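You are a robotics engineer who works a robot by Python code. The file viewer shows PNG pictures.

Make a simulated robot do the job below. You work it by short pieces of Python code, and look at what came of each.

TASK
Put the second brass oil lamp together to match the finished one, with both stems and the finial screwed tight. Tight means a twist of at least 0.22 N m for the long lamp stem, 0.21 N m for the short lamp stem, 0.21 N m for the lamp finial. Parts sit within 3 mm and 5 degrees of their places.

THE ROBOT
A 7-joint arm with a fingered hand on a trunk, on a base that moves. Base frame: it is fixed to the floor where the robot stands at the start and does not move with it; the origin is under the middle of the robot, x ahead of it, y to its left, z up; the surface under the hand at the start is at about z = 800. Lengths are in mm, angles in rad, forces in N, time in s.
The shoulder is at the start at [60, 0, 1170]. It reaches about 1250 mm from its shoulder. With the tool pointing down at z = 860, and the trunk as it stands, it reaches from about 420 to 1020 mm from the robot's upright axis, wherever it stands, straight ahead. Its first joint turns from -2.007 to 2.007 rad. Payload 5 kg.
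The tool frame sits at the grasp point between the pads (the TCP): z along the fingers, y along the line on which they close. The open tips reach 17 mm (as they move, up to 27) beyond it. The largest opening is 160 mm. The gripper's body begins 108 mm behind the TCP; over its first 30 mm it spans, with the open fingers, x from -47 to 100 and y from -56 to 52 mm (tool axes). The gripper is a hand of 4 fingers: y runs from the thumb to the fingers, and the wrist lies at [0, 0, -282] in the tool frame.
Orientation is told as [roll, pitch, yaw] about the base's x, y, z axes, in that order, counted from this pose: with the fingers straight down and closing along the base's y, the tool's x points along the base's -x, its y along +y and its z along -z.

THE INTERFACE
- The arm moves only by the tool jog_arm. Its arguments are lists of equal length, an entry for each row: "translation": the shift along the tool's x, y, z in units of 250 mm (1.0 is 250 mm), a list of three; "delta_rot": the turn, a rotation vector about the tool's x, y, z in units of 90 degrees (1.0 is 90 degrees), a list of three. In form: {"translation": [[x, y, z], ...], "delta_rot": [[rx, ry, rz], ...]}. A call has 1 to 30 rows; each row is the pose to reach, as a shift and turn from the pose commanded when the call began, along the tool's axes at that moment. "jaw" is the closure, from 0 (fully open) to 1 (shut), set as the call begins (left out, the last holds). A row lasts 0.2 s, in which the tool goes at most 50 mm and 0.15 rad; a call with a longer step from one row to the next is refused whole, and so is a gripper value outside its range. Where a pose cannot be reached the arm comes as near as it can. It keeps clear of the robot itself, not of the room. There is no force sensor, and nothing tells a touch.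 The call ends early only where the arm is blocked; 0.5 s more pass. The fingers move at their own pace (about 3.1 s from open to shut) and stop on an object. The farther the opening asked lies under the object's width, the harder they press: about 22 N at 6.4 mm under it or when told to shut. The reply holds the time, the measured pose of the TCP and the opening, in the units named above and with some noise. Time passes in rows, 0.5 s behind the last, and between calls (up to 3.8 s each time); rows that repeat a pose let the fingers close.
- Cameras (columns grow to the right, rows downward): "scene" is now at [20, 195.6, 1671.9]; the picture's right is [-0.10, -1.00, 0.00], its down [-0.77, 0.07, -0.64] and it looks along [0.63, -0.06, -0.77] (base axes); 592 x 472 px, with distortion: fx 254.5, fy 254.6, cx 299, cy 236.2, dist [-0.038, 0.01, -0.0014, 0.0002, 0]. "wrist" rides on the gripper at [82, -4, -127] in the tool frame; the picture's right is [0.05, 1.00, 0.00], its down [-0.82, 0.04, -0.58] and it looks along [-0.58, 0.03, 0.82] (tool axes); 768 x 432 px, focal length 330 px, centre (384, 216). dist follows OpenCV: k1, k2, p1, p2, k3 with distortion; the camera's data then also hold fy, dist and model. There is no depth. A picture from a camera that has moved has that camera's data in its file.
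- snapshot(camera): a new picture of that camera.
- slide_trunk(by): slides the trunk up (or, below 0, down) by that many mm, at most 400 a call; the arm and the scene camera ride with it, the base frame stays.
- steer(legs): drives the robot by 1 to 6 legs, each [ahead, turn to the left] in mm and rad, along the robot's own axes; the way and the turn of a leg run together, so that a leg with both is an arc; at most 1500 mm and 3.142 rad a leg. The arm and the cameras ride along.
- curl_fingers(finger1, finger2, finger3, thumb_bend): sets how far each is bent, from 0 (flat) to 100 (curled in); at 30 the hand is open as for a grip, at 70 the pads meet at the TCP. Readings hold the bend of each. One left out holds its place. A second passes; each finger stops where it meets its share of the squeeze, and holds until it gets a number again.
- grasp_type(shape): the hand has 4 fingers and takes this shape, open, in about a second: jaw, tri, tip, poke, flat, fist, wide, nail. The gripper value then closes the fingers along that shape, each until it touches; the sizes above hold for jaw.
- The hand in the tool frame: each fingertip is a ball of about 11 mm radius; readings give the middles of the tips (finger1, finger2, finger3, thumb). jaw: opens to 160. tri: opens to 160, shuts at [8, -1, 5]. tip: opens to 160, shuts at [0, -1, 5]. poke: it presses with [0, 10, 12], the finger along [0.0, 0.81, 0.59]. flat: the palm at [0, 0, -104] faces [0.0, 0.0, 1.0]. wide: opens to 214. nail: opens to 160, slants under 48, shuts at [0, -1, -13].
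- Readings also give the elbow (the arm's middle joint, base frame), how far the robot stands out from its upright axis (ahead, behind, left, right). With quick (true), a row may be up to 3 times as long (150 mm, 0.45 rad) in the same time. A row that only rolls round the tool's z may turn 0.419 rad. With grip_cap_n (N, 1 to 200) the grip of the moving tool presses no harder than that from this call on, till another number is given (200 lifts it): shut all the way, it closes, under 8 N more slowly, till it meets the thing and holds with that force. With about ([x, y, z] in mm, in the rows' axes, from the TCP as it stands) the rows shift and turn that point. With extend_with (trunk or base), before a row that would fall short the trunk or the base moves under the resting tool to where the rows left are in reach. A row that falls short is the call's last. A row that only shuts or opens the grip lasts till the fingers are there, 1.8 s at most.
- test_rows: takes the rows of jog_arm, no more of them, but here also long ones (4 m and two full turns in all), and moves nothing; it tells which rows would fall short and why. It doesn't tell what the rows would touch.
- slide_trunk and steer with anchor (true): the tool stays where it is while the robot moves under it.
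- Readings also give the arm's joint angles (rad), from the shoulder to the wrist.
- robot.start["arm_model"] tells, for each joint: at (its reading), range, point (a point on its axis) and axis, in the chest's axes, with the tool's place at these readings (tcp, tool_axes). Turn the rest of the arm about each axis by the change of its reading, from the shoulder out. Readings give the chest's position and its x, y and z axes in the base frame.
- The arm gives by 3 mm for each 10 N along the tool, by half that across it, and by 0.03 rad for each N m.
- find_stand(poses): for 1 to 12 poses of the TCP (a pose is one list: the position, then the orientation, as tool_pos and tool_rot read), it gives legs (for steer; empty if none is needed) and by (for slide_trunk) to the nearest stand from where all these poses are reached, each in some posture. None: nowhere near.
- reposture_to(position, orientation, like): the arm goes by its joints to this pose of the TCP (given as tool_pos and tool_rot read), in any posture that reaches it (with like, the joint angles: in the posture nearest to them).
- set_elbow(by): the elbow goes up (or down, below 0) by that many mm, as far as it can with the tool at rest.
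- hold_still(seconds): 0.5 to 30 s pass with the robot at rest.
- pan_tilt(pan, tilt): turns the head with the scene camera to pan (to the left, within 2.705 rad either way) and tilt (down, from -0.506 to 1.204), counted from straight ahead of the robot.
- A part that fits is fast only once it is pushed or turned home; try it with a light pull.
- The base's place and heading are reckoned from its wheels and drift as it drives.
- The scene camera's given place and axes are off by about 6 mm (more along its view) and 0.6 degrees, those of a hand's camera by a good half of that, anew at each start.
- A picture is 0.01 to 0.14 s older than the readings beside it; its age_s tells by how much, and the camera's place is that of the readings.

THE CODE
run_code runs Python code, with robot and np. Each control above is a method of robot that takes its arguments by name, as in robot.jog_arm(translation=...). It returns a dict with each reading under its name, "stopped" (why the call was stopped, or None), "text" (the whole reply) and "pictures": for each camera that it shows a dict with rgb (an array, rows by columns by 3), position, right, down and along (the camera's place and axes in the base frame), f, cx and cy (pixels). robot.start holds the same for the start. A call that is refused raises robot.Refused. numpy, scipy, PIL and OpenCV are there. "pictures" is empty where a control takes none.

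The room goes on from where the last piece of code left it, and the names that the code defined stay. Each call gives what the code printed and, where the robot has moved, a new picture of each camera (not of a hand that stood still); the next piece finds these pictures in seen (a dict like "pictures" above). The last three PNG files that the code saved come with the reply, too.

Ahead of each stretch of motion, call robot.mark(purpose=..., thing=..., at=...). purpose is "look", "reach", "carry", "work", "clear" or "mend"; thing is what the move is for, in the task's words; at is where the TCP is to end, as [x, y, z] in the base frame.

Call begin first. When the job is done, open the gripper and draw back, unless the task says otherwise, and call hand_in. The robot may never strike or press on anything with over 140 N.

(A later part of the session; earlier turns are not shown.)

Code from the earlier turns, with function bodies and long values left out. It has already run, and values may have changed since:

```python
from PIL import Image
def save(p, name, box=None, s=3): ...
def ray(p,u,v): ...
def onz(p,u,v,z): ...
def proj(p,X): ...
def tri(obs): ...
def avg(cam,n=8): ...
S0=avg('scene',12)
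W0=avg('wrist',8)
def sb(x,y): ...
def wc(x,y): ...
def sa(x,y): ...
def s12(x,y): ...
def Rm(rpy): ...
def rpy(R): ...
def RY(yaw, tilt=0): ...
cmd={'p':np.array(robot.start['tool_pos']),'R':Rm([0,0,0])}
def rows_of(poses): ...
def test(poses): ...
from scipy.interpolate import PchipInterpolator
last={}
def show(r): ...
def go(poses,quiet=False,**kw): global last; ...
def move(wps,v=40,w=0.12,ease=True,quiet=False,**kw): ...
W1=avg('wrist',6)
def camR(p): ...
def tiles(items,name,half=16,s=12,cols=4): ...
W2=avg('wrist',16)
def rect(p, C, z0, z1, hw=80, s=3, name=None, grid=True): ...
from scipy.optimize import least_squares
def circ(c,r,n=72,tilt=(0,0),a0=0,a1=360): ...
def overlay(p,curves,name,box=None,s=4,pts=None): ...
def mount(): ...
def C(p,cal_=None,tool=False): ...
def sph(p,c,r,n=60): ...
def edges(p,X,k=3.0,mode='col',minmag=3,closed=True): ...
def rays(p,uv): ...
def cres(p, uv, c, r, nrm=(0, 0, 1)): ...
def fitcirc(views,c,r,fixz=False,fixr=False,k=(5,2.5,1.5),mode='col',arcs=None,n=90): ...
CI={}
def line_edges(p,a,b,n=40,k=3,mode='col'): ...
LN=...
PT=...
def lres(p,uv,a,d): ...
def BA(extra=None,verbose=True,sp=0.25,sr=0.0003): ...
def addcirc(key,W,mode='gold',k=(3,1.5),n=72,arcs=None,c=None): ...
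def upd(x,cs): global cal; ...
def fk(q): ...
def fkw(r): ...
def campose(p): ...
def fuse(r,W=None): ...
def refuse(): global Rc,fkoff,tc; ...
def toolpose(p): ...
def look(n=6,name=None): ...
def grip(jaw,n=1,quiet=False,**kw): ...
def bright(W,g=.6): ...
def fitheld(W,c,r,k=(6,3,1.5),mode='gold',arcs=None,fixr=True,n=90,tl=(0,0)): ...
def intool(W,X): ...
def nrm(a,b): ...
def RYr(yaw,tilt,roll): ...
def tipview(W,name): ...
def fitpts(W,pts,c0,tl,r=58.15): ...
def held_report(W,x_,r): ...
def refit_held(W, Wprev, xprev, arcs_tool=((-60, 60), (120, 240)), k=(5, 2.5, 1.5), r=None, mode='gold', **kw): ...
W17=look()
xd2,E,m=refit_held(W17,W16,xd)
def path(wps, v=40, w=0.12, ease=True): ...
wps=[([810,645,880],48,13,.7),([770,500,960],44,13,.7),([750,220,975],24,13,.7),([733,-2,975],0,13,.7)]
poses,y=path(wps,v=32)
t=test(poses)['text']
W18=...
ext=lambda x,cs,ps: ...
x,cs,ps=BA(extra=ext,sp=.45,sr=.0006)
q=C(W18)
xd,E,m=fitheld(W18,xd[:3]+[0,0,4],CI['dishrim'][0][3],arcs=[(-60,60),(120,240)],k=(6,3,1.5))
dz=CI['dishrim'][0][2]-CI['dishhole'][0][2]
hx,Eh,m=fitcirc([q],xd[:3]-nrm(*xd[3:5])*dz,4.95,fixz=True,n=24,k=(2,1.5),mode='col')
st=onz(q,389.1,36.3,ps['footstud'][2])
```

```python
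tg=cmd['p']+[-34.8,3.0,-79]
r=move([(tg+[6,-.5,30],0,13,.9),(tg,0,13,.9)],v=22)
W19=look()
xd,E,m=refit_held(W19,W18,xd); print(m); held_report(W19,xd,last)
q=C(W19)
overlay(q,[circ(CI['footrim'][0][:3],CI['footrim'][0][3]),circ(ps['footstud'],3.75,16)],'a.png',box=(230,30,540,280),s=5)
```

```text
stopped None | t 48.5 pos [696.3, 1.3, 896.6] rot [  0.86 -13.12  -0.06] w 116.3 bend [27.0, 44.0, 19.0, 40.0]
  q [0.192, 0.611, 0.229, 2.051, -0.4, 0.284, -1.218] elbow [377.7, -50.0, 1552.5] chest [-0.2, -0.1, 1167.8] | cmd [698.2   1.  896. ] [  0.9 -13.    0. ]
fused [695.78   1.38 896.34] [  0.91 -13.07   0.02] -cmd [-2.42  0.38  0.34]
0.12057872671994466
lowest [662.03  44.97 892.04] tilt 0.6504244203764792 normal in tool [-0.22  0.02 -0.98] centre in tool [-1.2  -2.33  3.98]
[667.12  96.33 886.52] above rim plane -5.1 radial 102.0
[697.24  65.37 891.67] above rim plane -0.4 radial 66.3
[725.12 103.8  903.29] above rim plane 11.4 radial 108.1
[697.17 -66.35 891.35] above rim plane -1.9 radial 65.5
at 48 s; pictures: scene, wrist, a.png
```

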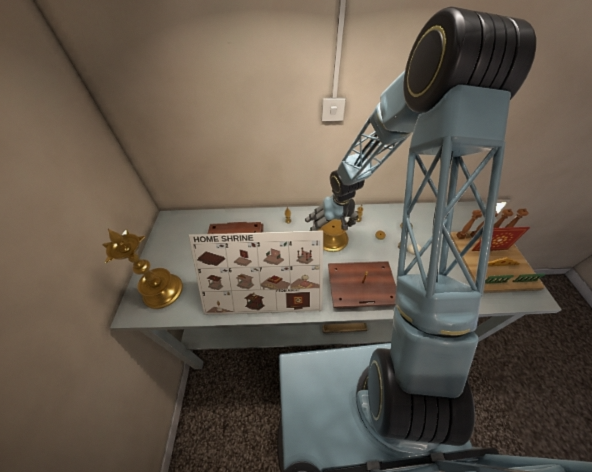

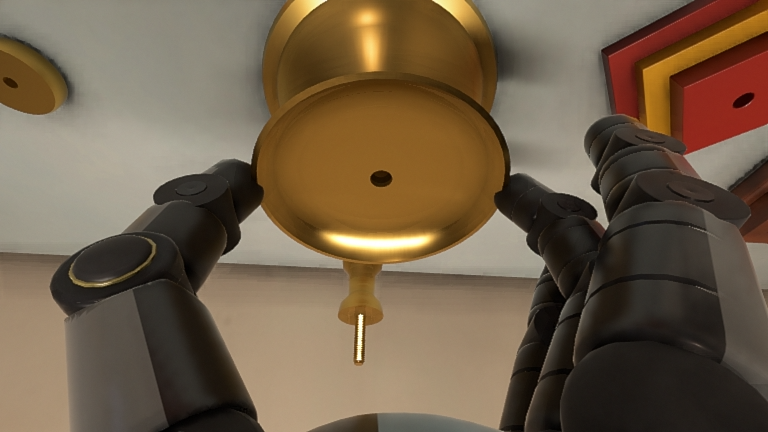

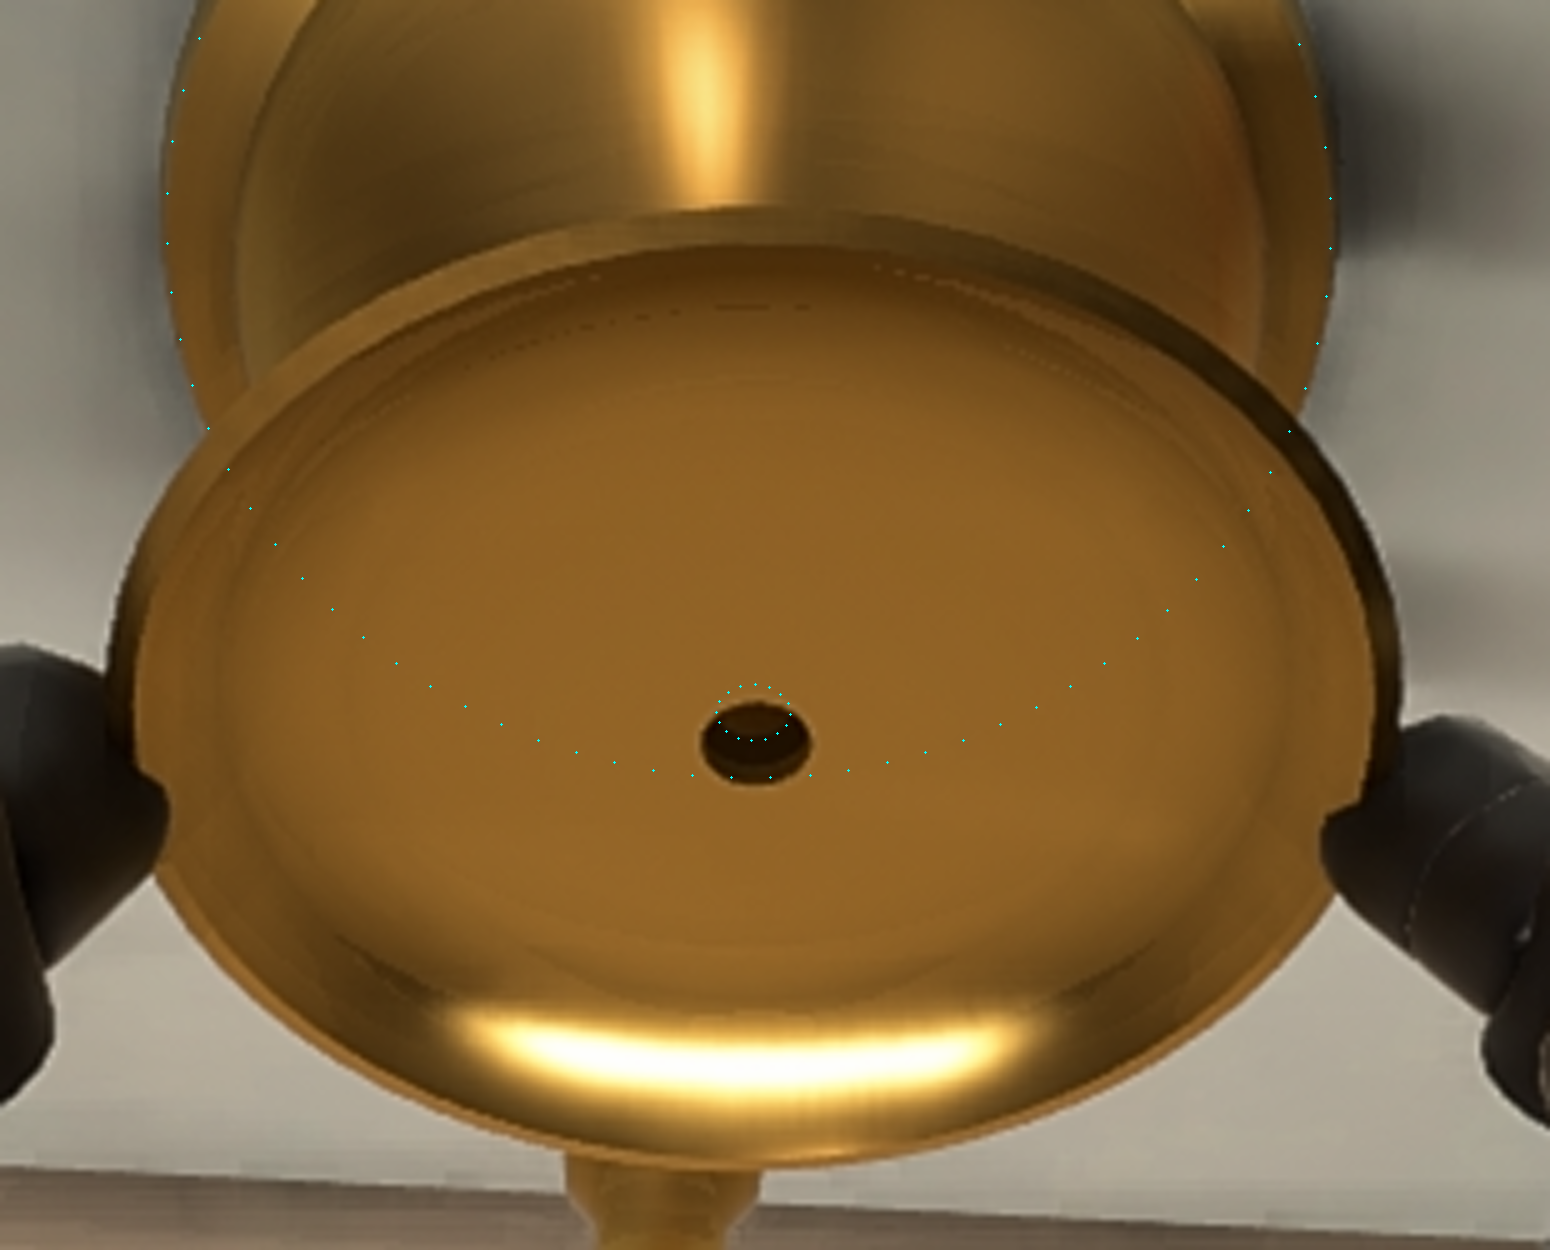

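```python
q=C(W19)
print(proj(q,ps['longtip']),proj(q,ps['redhole']))
tiles([(bright(W19,.5),(381,177)),(W19,(358.5,362)),(W19,(743,100))],'a.png',half=16,s=16,cols=3)
print(xd)
```

```text
[[359.31 362.04]] [[740.88 103.56]]
[697.86  -0.88 892.7   -0.01  -0.01  58.19]
at 48 s; pictures: a.png
```

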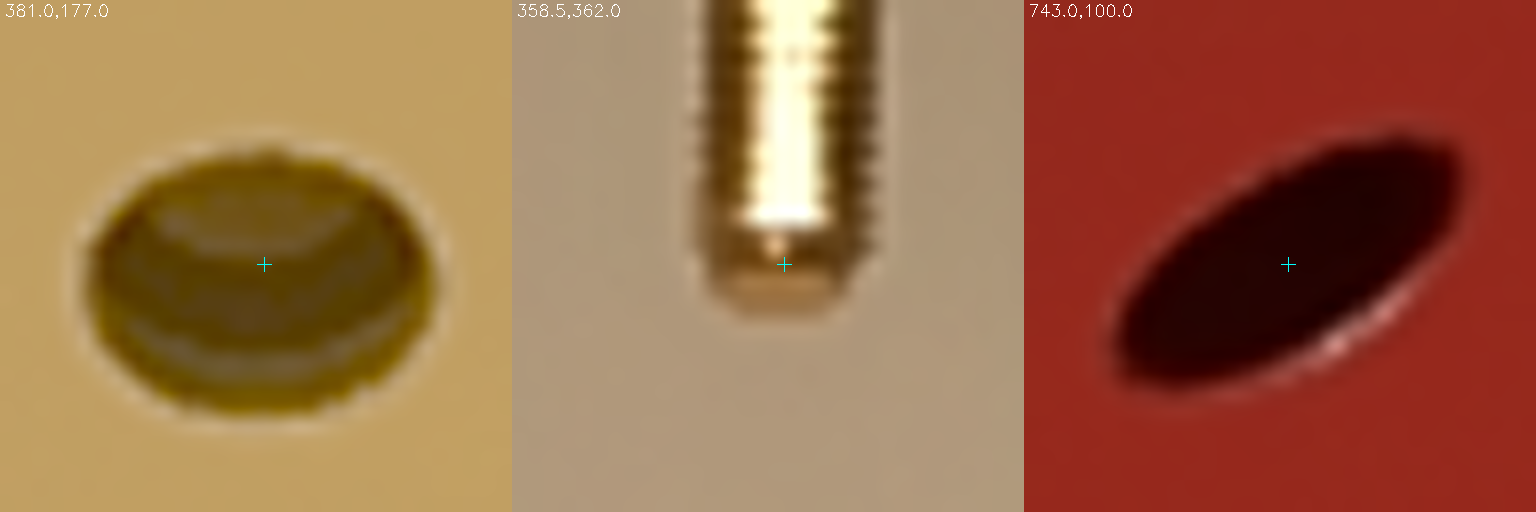

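```python
PT['longtip'].append((W19,358.1,363.8)); PT['redhole'].append((W19,743,99.8))
LN['back'].append((W19,line_edges(W19,(5,252),(60,254),15))); LN['back'].append((W19,line_edges(W19,(215,260),(335,265),25))); LN['back'].append((W19,line_edges(W19,(420,270),(535,276),25)))
addcirc('footrim',W19,arcs=[(75,105),(-105,-75)],k=(3,1.5))
_BA=BA
import inspect
x,cs,ps=BA(extra=ext,sp=.55,sr=.0007); upd(x,cs)
dv=x[-6:]; print('view shift',dv[:3]*.55)
q=C(W19)
xd,E,m=refit_held(W19,W19,xd); hole=xd[:3]-nrm(*xd[3:5])*12.3
print('hole',hole,'corrected',hole+dv[:3]*.55,'stud',ps['footstud'], 'far edge based',onz(q,380.5,176.5,ps['footstud'][2])-[3.75,0,0], onz(q,380.8,178.3,xd[2]-11.2))
```

```text
cal [-2.29 -1.48 -1.99] [-0.34  0.16  0.18] sd [0.87 1.05 1.07] [0.06 0.05 0.07] table [800.57 909.24   0.05 807.53   0.  ] 0.7652190249469372 cost 163.99471118667194
  dishrim [781.93 688.92 814.62  58.17]
  dishhole [781.57 688.78 802.3    4.95]
  footrim [699.47  -0.48 805.95  73.21]
  foottop [699.47  -0.61 859.87  24.53]
  longtop [822.63  -9.85 895.13  17.09]
  shorttop [ 800.03 -142.18  868.19   13.88]
  footstud [699.51  -0.45 874.84]
  longtip [822.62  -9.92 929.84]
  shorttip [ 800.04 -142.17  894.46]
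  redhole [673.91 201.44 834.47]
  cardcorner [565.07  79.14 803.86]
  red1 [663.45 128.89 800.6 ]
{'dishrim0': 0.7, 'dishrim1': 0.44, 'dishrim2': 0.39, 'dishhole0': 0.57, 'dishhole1': 0.51, 'dishhole2': 0.48, 'footrim3': 0.28, 'footrim4': 0.22, 'footrim5': 1.61, 'footrim6': 0.74, 'foottop3': 0.72, 'foottop4': 0.49, 'foottop5': 0.57, 'longtop3': 0.67, 'longtop4': 0.88, 'shorttop3': 0.73, 'shorttop4': 0.96, 'footstud3': 0.12, 'footstud4': 1.12, 'footstud5': 0.45, 'longtip3': 0.84, 'longtip4': 0.53, 'longtip6': 0.53, 'shorttip3': 0.13, 'shorttip4': 0.18, 'redhole3': 0.73, 'redhole4': 0.33, 'redhole6': 0.17, 'cardcorner3': 0.03, 'cardcorner4': 0.03, 'red13': 0.29, 'red14': 0.31, 'back0': 0.23, 'back1': 0.12, 'back2': 0.06, 'back3': 0.09, 'back4': 0.04, 'back5': 0.14, 'back6': 0.05, 'back7': 0.08, 'back8': 0.05, 'back9': 0.13, 'back10': 0.14, 'back11': 0.28, 'back12': 0.2, 'back13': 0.2, 'left0': 0.21, 'left1': 0.22, 'left2': 0.17, 'left3': 0.17, 'coax': 0.87, 'prior': 0.64, 'extra': 1.05}
[[-0.28  1.18  0.72  0.22 -0.01  0.1 ]
 [-0.42 -0.45  0.65 -0.05  0.19  0.17]
 [ 0.22 -0.5  -0.63  0.29 -0.2  -0.09]
 [-2.08  0.48 -0.29  0.14  0.57  0.88]
 [-0.24 -1.04  0.85 -0.03 -0.42 -0.78]
 [ 0.99  0.32 -0.04 -0.09  0.41 -0.01]
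 [ 1.6   0.06 -0.3   0.33 -0.14 -0.27]]
view shift [ 0.88  0.04 -0.17]
hole [698.05  -0.46 880.3 ] corrected [698.93  -0.42 880.14] stud [699.51  -0.45 874.84] far edge based [699.18  -0.19 874.84] [698.3   -0.28 881.4 ]
at 48 s; pictures: none, as the robot has not moved
```

```python
p=cmd['p']+[.8,0,0]
r=go([(p+[0,0,z],cmd['R']) for z in (-1,-3.5,-6.5,-10,-14,-17,-19)])
W20=look()
xd,E,m=refit_held(W20,W19,xd); print(m); held_report(W20,xd,last)
save(W20,'a.png',(230,30,540,280),5)
```

```text
stopped None | t 50.2 pos [698.1, 1.0, 877.3] rot [  0.86 -13.12  -0.06] w 116.3 bend [27.0, 44.0, 19.0, 40.0]
  q [0.175, 0.644, 0.206, 2.044, -0.412, 0.255, -1.208] elbow [391.7, -48.7, 1542.0] chest [0.0, -0.1, 1167.8] | cmd [699.   1. 877.] [  0.9 -13.    0. ]
fused [698.63   0.49 877.57] [  0.94 -13.06  -0.02] -cmd [-0.37 -0.51  0.57]
0.10460433332777883
lowest [678.85  52.78 873.63] tilt 0.49579554501716105 normal in tool [-0.22  0.02 -0.97] centre in tool [-1.18 -1.72  3.77]
[670.04  95.47 867.79] above rim plane -5.5 radial 101.4
[700.14  64.48 872.93] above rim plane -0.7 radial 65.7
[728.05 102.89 884.56] above rim plane 11.2 radial 107.5
[699.98 -67.23 872.54] above rim plane -2.1 radial 66.1
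at 50 s; pictures: scene, wrist, a.png
```

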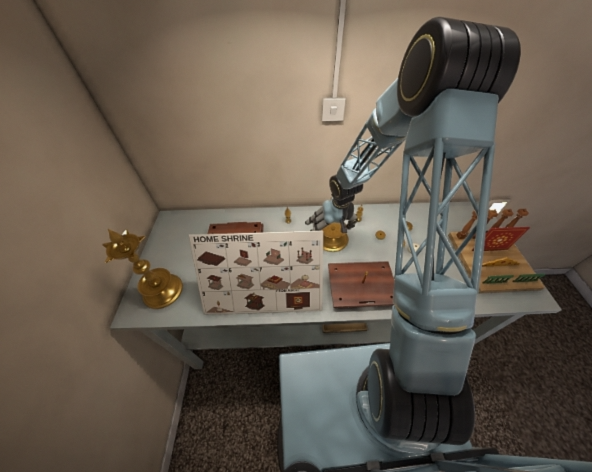

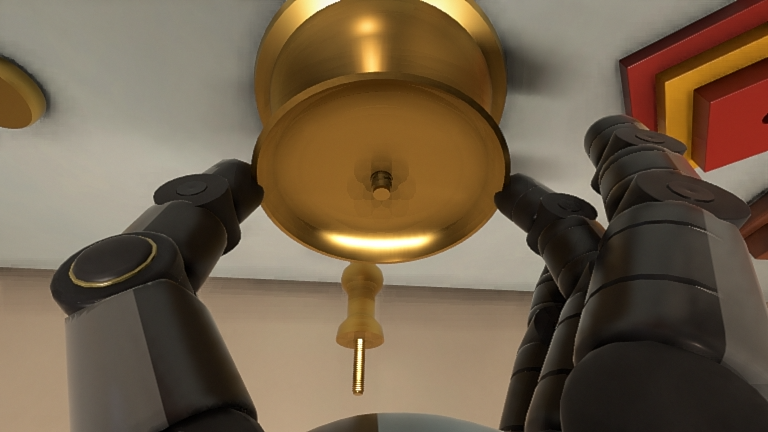

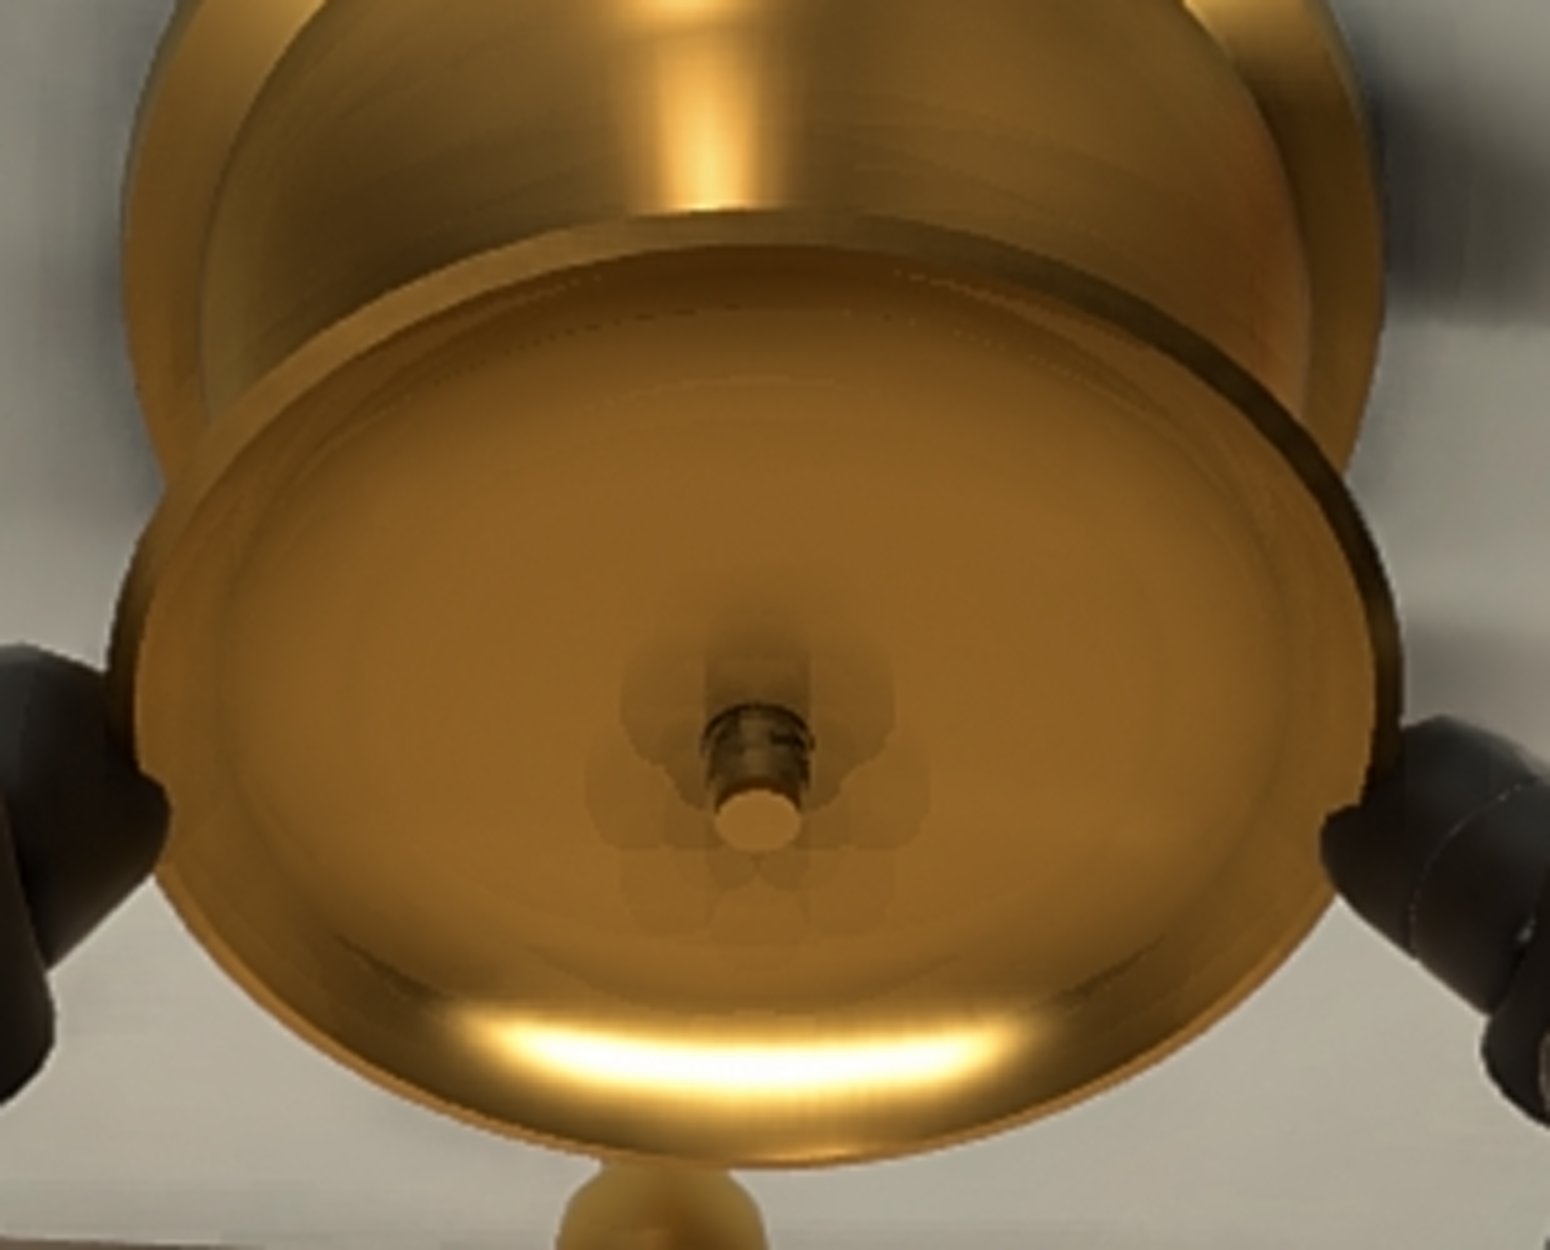

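```python
LS=ps['longtip'][:2].copy(); SS=ps['shorttip'][:2].copy()
ims=[rect(C(W),LS,785,940,hw=35,s=6) for W in (W20,W0,W1)]+[rect(C(W),SS,785,940,hw=35,s=6) for W in (W18,)]
Image.fromarray(np.hstack(ims)).save('a.png')
Lc2=tri([(C(W2),*wc(944,620)),(S0,*s12(562,628))])[0]; print(Lc2)
Lf=fitcirc([C(W2)],[509,672,806],73.2,fixz=True,arcs=[[(-170,30)]],mode='gold',k=(8,4,2))[0]; print(Lf)
rect(C(W2),Lf,850,1070,hw=45,s=6,name='b.png')
```

```text
[512.9  668.01 974.52]
[507.28 678.62 806.    72.43]
at 50 s; pictures: a.png, b.png
```

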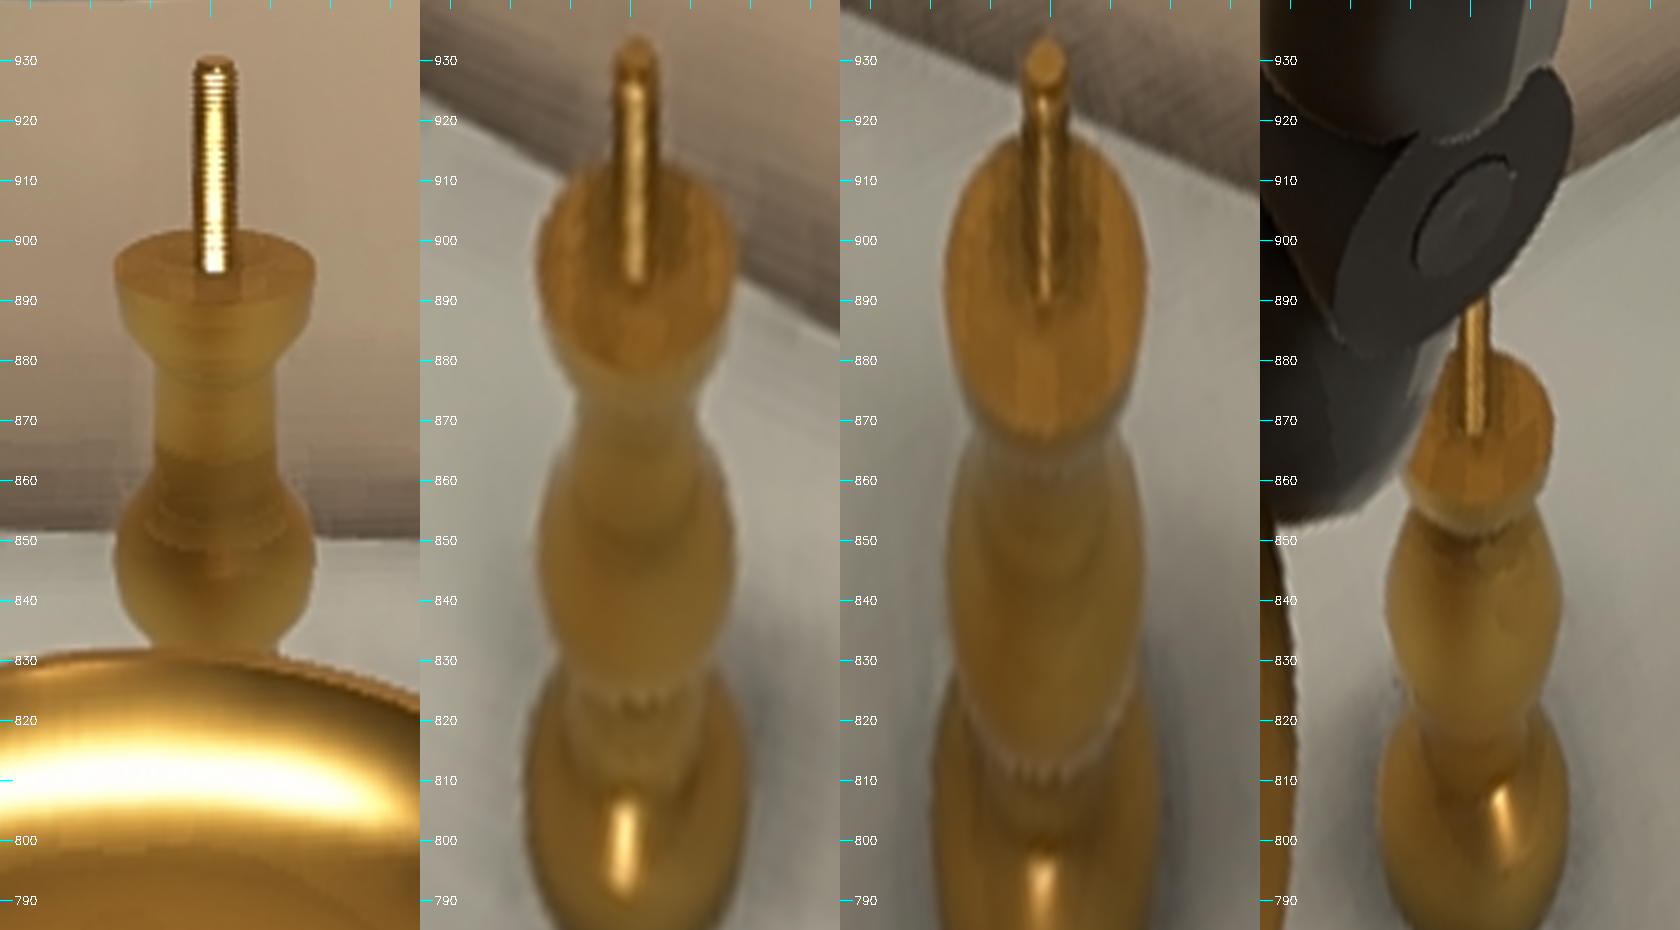

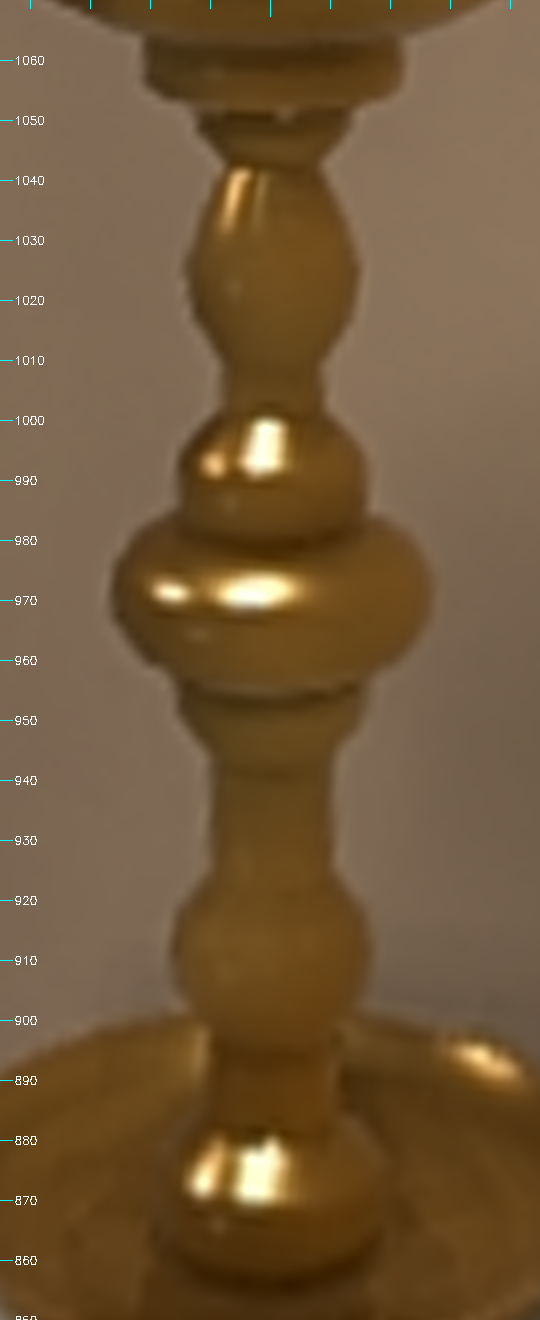

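```python
robot.mark(purpose='clear',thing='drip dish',at=[705,0,903])
p=cmd['p'].copy(); R=cmd['R']
r=go([(p,R)]*4+[(p+[0,0,4],R),(p+[1,0,14],R),(p+[5,0,26],R)],jaw=1-134/160)
robot.mark(purpose='reach',thing='long lamp stem',at=[823,-9,853])
r=move([([770,-5,903],0,7,.4),([812,-8.5,872],0,1,0),([823.5,-8.5,853],0,0,0)],v=18,w=.06,jaw=1-52/160); print(r['fingertips'])
W21=look(name='a.png')
```

```text
stopped None | t 53.0 pos [703.5, 3.5, 904.2] rot [  0.86 -13.12  -0.06] w 135.2 bend [1.0, 36.0, 2.0, 37.0]
  q [0.202, 0.607, 0.243, 2.033, -0.398, 0.307, -1.223] elbow [377.3, -53.4, 1553.6] chest [-0.3, -0.2, 1167.8] | cmd [704.   1. 903.] [  0.9 -13.    0. ]
stopped None | t 55.2 pos [822.3, -10.3, 854.8] rot [ 0.11 -0.29  0.29] w 54.1 bend [2.0, 58.0, 3.0, 56.0]
  q [0.197, 0.923, 0.283, 1.497, -0.325, 0.764, -1.361] elbow [477.5, -70.0, 1442.5] chest [0.2, -0.8, 1170.8] | cmd [823.5  -8.5 853. ] [0. 0. 0.]
[[30.6, 124.2, -13.6], [-0.1, 35.7, 5.8], [-30.0, 121.4, -11.3], [-0.2, -41.6, 4.1]]
fused [822.58 -10.45 854.45] [ 0.09 -0.21  0.26] -cmd [-0.92 -1.95  1.45]
at 55 s; pictures: scene, wrist, a.png
```

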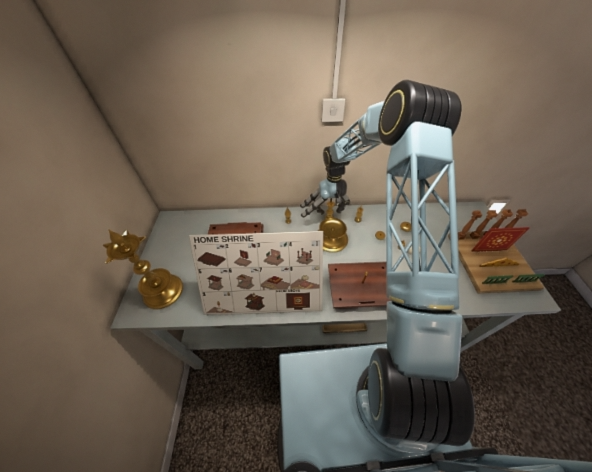

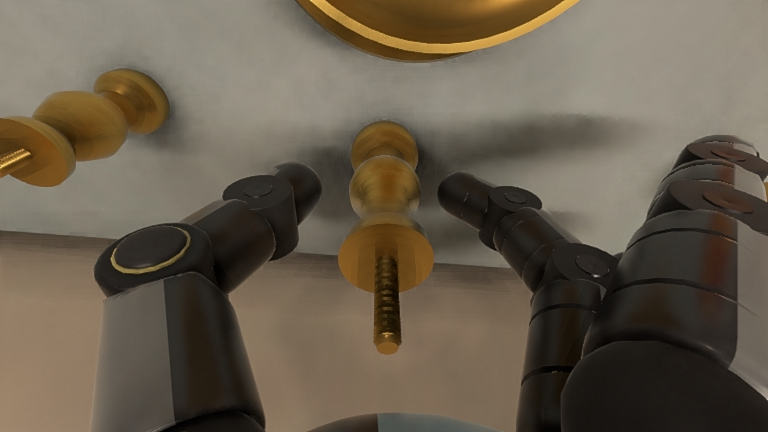

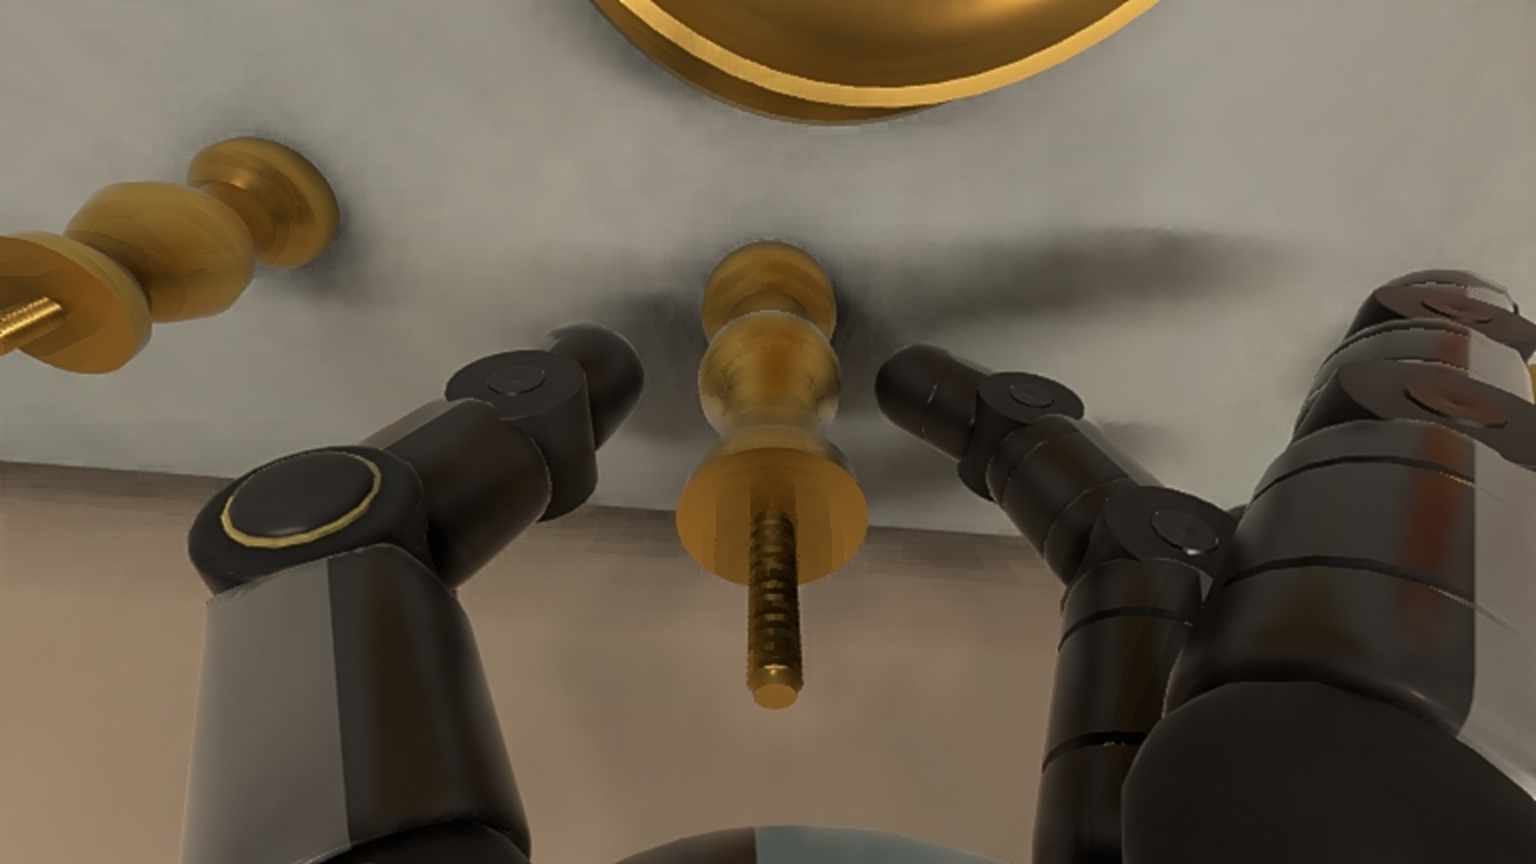

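```python
print(addcirc('longtop',W21,mode='col',arcs=[(20,130),(-130,-20)],k=(5,2,1.5)))
tiles([(W21,(387.5,347.5))],'b.png',half=20,s=16,cols=1)
LN['back'].append((W21,line_edges(W21,(5,231),(105,238),20))); LN['back'].append((W21,line_edges(W21,(285,252),(333,255),12))); LN['back'].append((W21,line_edges(W21,(440,263),(505,267),15)))
q=C(W21)
tp=fitcirc([q],onz(q,387.5,347.5,930),2.9,fixz=True,n=24,k=(2,1.5))
print(tp[0],proj(q,tp[0][:3]))
PT['longtip'].append((W21,*proj(q,tp[0][:3])[0]))
x,cs,ps=BA(extra=ext,sp=.55,sr=.0007,verbose=False); upd(x,cs)
print(x[:3],np.degrees(x[3:6]),x[6],cs['longtop'],ps['longtip'],ps['footstud'],x[-6:])
q=C(W21); W21['P']=W21['P']+x[-6:-3]*.55; q=C(W21); W21['P']=W21['P']-x[-6:-3]*.55
L0=np.array([*cs['longtop'][:2],x[6]])
overlay(q,[circ(L0+[0,0,h],r,48) for r,h in ((18.5,2),(16.7,47.5),(cs['longtop'][3],cs['longtop'][2]-x[6]),(2.9,ps['longtip'][2]-x[6]))],'a.png',s=5)
```

```text
(array([824.85, -10.43, 895.13,  17.29]), 0.0789368857829422)
[824.5  -10.46 930.     3.  ] [[387.15 347.84]]
[-2.15 -2.02 -1.62] [-0.33  0.15  0.18] 800.448010443444 [822.73 -10.67 895.53  17.06] [822.74 -10.68 929.74] [699.89  -1.14 874.69] [-1.41  0.72 -0.85  0.01  0.09  0.11]
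at 55 s; pictures: b.png, a.png
```

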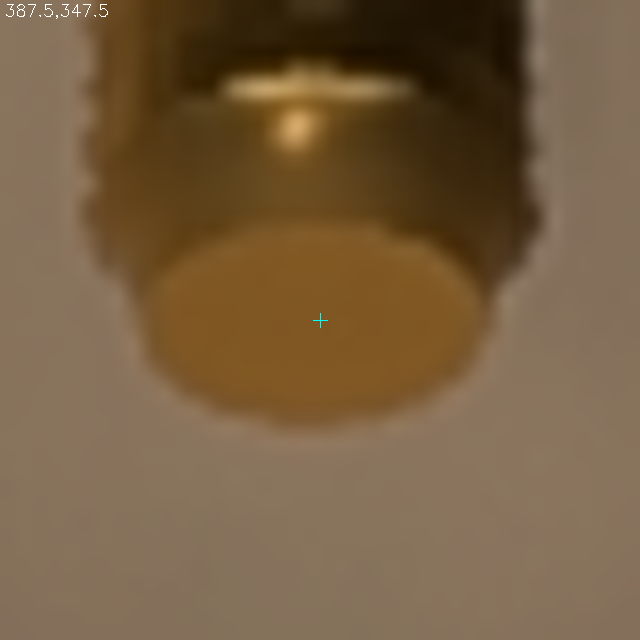

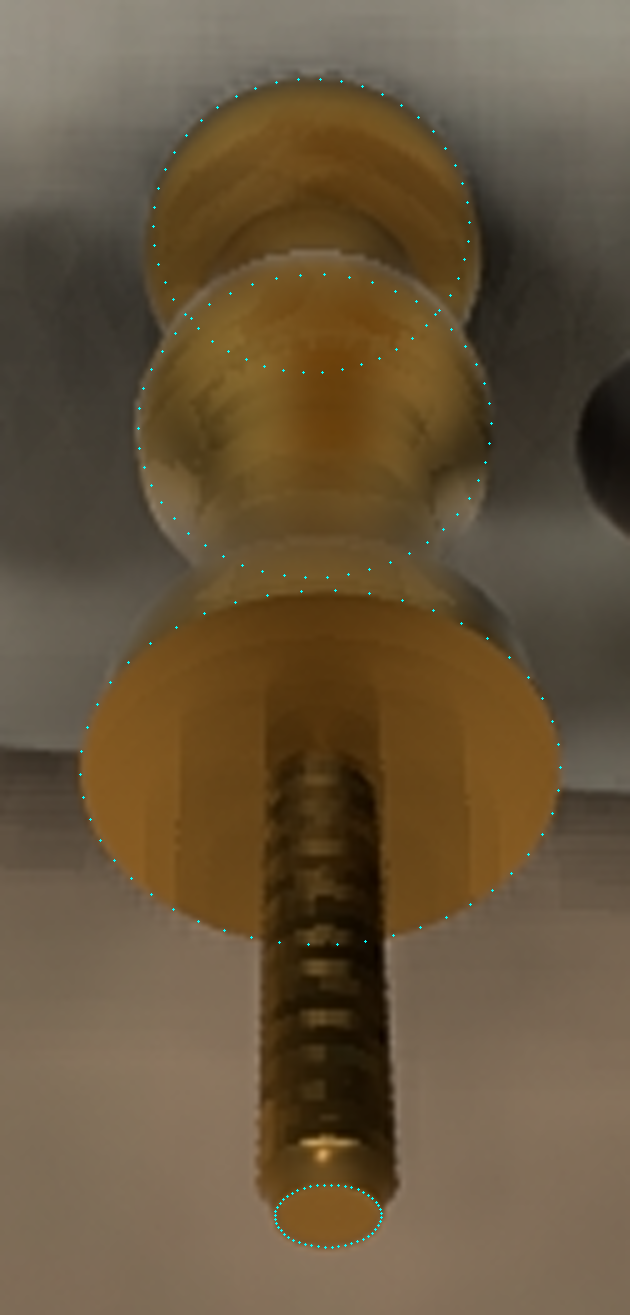

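```python
def frame(n):
    n=np.array(n,float)/np.linalg.norm(n); ax=np.cross([0,0,1],n); s=np.linalg.norm(ax)
    return (ax/max(s,1e-12)*np.arctan2(s,n[2]))[:2]
def track(W,model,base,tl=(0,0),k=(6,3,1.5),prior=None,name=None,s=4,wt=0.0):
    # model: (r,h,arcs about the side facing the camera,mode); base: bottom centre
    q=C(W); x=np.array([*base,*tl],float); x0=x.copy()
    for kk in k:
        n=nrm(*x[3:5]); d=q['position']-x[:3]; a=np.degrees(np.arctan2(d[1],d[0])); Es=[]
        for r,h,arcs,mode in model:
            Es.append(np.vstack([edges(q,circ(x[:3]+n*h,r,max(8,int((a1-a0)/6)),tilt=x[3:5],a0=a+a0,a1=a+a1),kk,mode,closed=(a1-a0>=360)) for a0,a1 in arcs]))
        def f(y):
            n=nrm(*y[3:5]); R=[cres(q,E,y[:3]+n*m[1],m[0],n) for m,E in zip(model,Es) if len(E)]
            R.append((y[3:5]-x0[3:5])*wt+0); R.append((y[:3]-x0[:3])*.01)
            if prior is not None: R.append(prior(y))
            return np.concatenate(R)
        sol=least_squares(f,x,loss='soft_l1',f_scale=.3,x_scale=[1,1,1,.02,.02]); x=sol.x
    n=nrm(*x[3:5])
    rs=[round(float(np.median(np.abs(cres(q,E,x[:3]+n*m[1],m[0],n)))),2) if len(E) else None for m,E in zip(model,Es)]
    nt=toolpose(W)[1].T@n
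    print('base',x[:3],'lean deg',np.degrees(n[:2]),'| in tool',intool(W,x[:3]),np.degrees(nt[:2]),'res',rs,[len(E) for E in Es])
    if name: overlay(q,[circ(x[:3]+n*m[1],m[0],36,tilt=x[3:5]) for m in model],name,s=s,pts=np.vstack(Es))
    return x
def carry(W,Wp,xp):
    Rr=W['Rt']@Wp['Rt'].T; return W['P']+Rr@(xp[:3]-Wp['P']), frame(Rr@nrm(*xp[3:5]))
MLong=[(18.5,2,[(-50,50)],'col'),(17.06,95.1,[(-160,160)],'col'),(2.97,129.3,[(0,360)],'col')]
xl=track(W21,MLong,L0+[.8,-.4,.5])
p=cmd['p']+[.8,2.4,-1]
r=go([(p,cmd['R'])]*2,jaw=1-39/160); print(r['fingertips'])
W22=look()
xl=track(W22,MLong,xl[:3],name='b.png',s=3)
save(bright(W22),'a.png',(300,150,470,230),9)
```

```text
base [823.35 -11.03 800.72] lean deg [ 0.21 -0.01] | in tool [-0.57 -0.67 53.73] [-0.42  0.07] res [0.14, 0.13, 0.09] [16, 52, 60]
stopped None | t 56.2 pos [824.7, -6.4, 852.0] rot [ 0.11 -0.29  0.17] w 38.3 bend [4.0, 62.0, 4.0, 60.0]
  q [0.192, 0.927, 0.283, 1.494, -0.325, 0.763, -1.356] elbow [481.7, -71.7, 1437.6] chest [0.4, -0.9, 1170.8] | cmd [824.3  -6.1 852. ] [0. 0. 0.]
[[30.0, 120.6, -10.9], [-0.2, 27.3, 6.0], [-30.1, 120.2, -11.1], [0.0, -31.5, 4.6]]
fused [823.78  -6.94 852.16] [ 0.11 -0.22  0.21] -cmd [-0.52 -0.84  0.16]
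base [822.91 -10.63 799.78] lean deg [ 0.25 -0.07] | in tool [ 1.08 -3.79 52.37] [-0.47  0.04] res [0.12, 0.15, 0.08] [16, 51, 60]
at 56 s; pictures: scene, wrist, b.png, a.png
```

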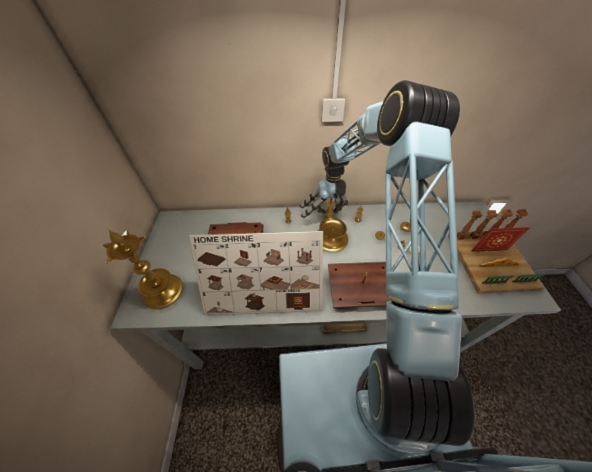

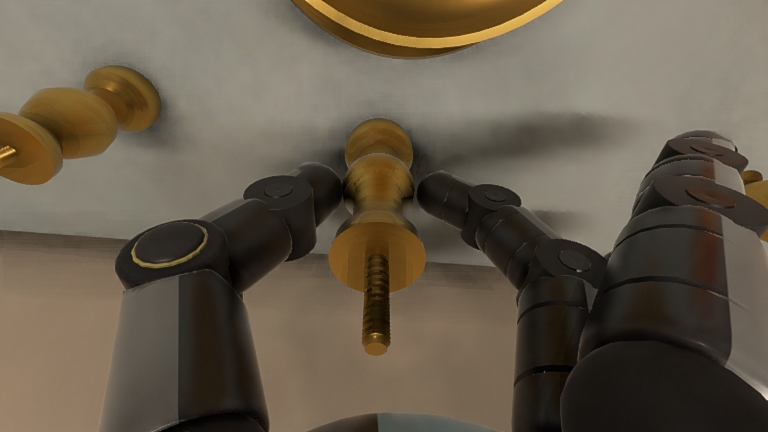

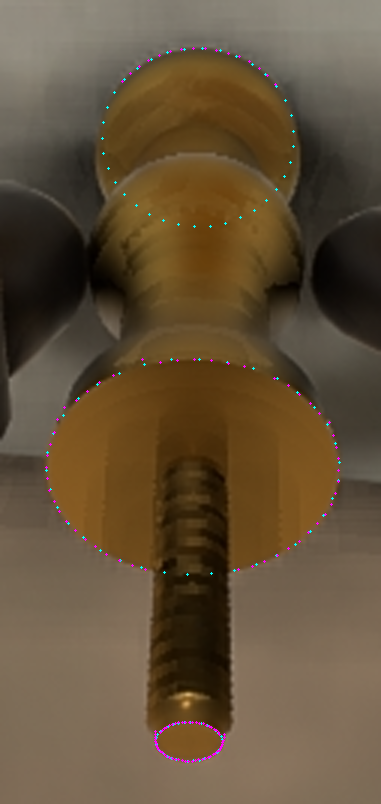

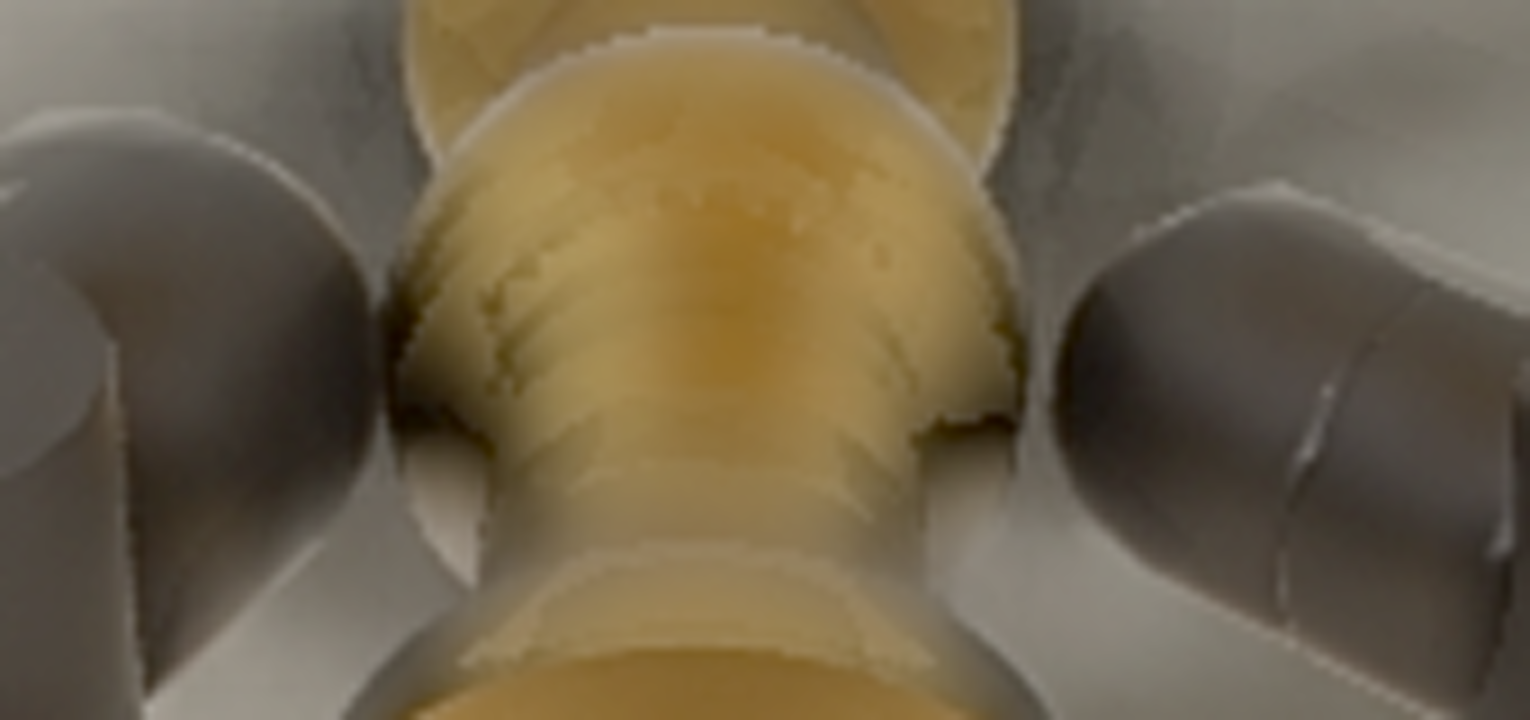

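```python
p=cmd['p']+[-.3,-.4,0]
r=go([(p,cmd['R'])]*5,jaw=1.0,grip_cap_n=200); print(r['fingertips'])
W23=look()
xl=track(W23,MLong,xl[:3],name='b.png',s=3)
save(bright(W23),'a.png',(300,150,470,230),9)
```

```text
stopped None | t 58.1 pos [823.3, -5.3, 851.9] rot [ 0.06 -0.29  0.17] w 29.9 bend [22.0, 65.0, 22.0, 61.0]
  q [0.192, 0.925, 0.281, 1.497, -0.326, 0.761, -1.354] elbow [481.9, -68.9, 1437.3] chest [0.5, -0.9, 1170.8] | cmd [824.   -6.5 852. ] [0. 0. 0.]
[[30.0, 101.0, 1.9], [0.6, 21.0, 5.9], [-29.9, 99.8, 2.6], [0.1, -28.2, 3.9]]
fused [823.4   -7.14 852.18] [ 0.05 -0.21  0.21] -cmd [-0.6  -0.64  0.18]
base [823.27 -10.63 800.42] lean deg [ 0.28 -0.08] | in tool [ 0.33 -3.54 51.75] [-0.49 -0.03] res [0.11, 0.14, 0.09] [16, 49, 59]
at 58 s; pictures: scene, wrist, b.png, a.png
```

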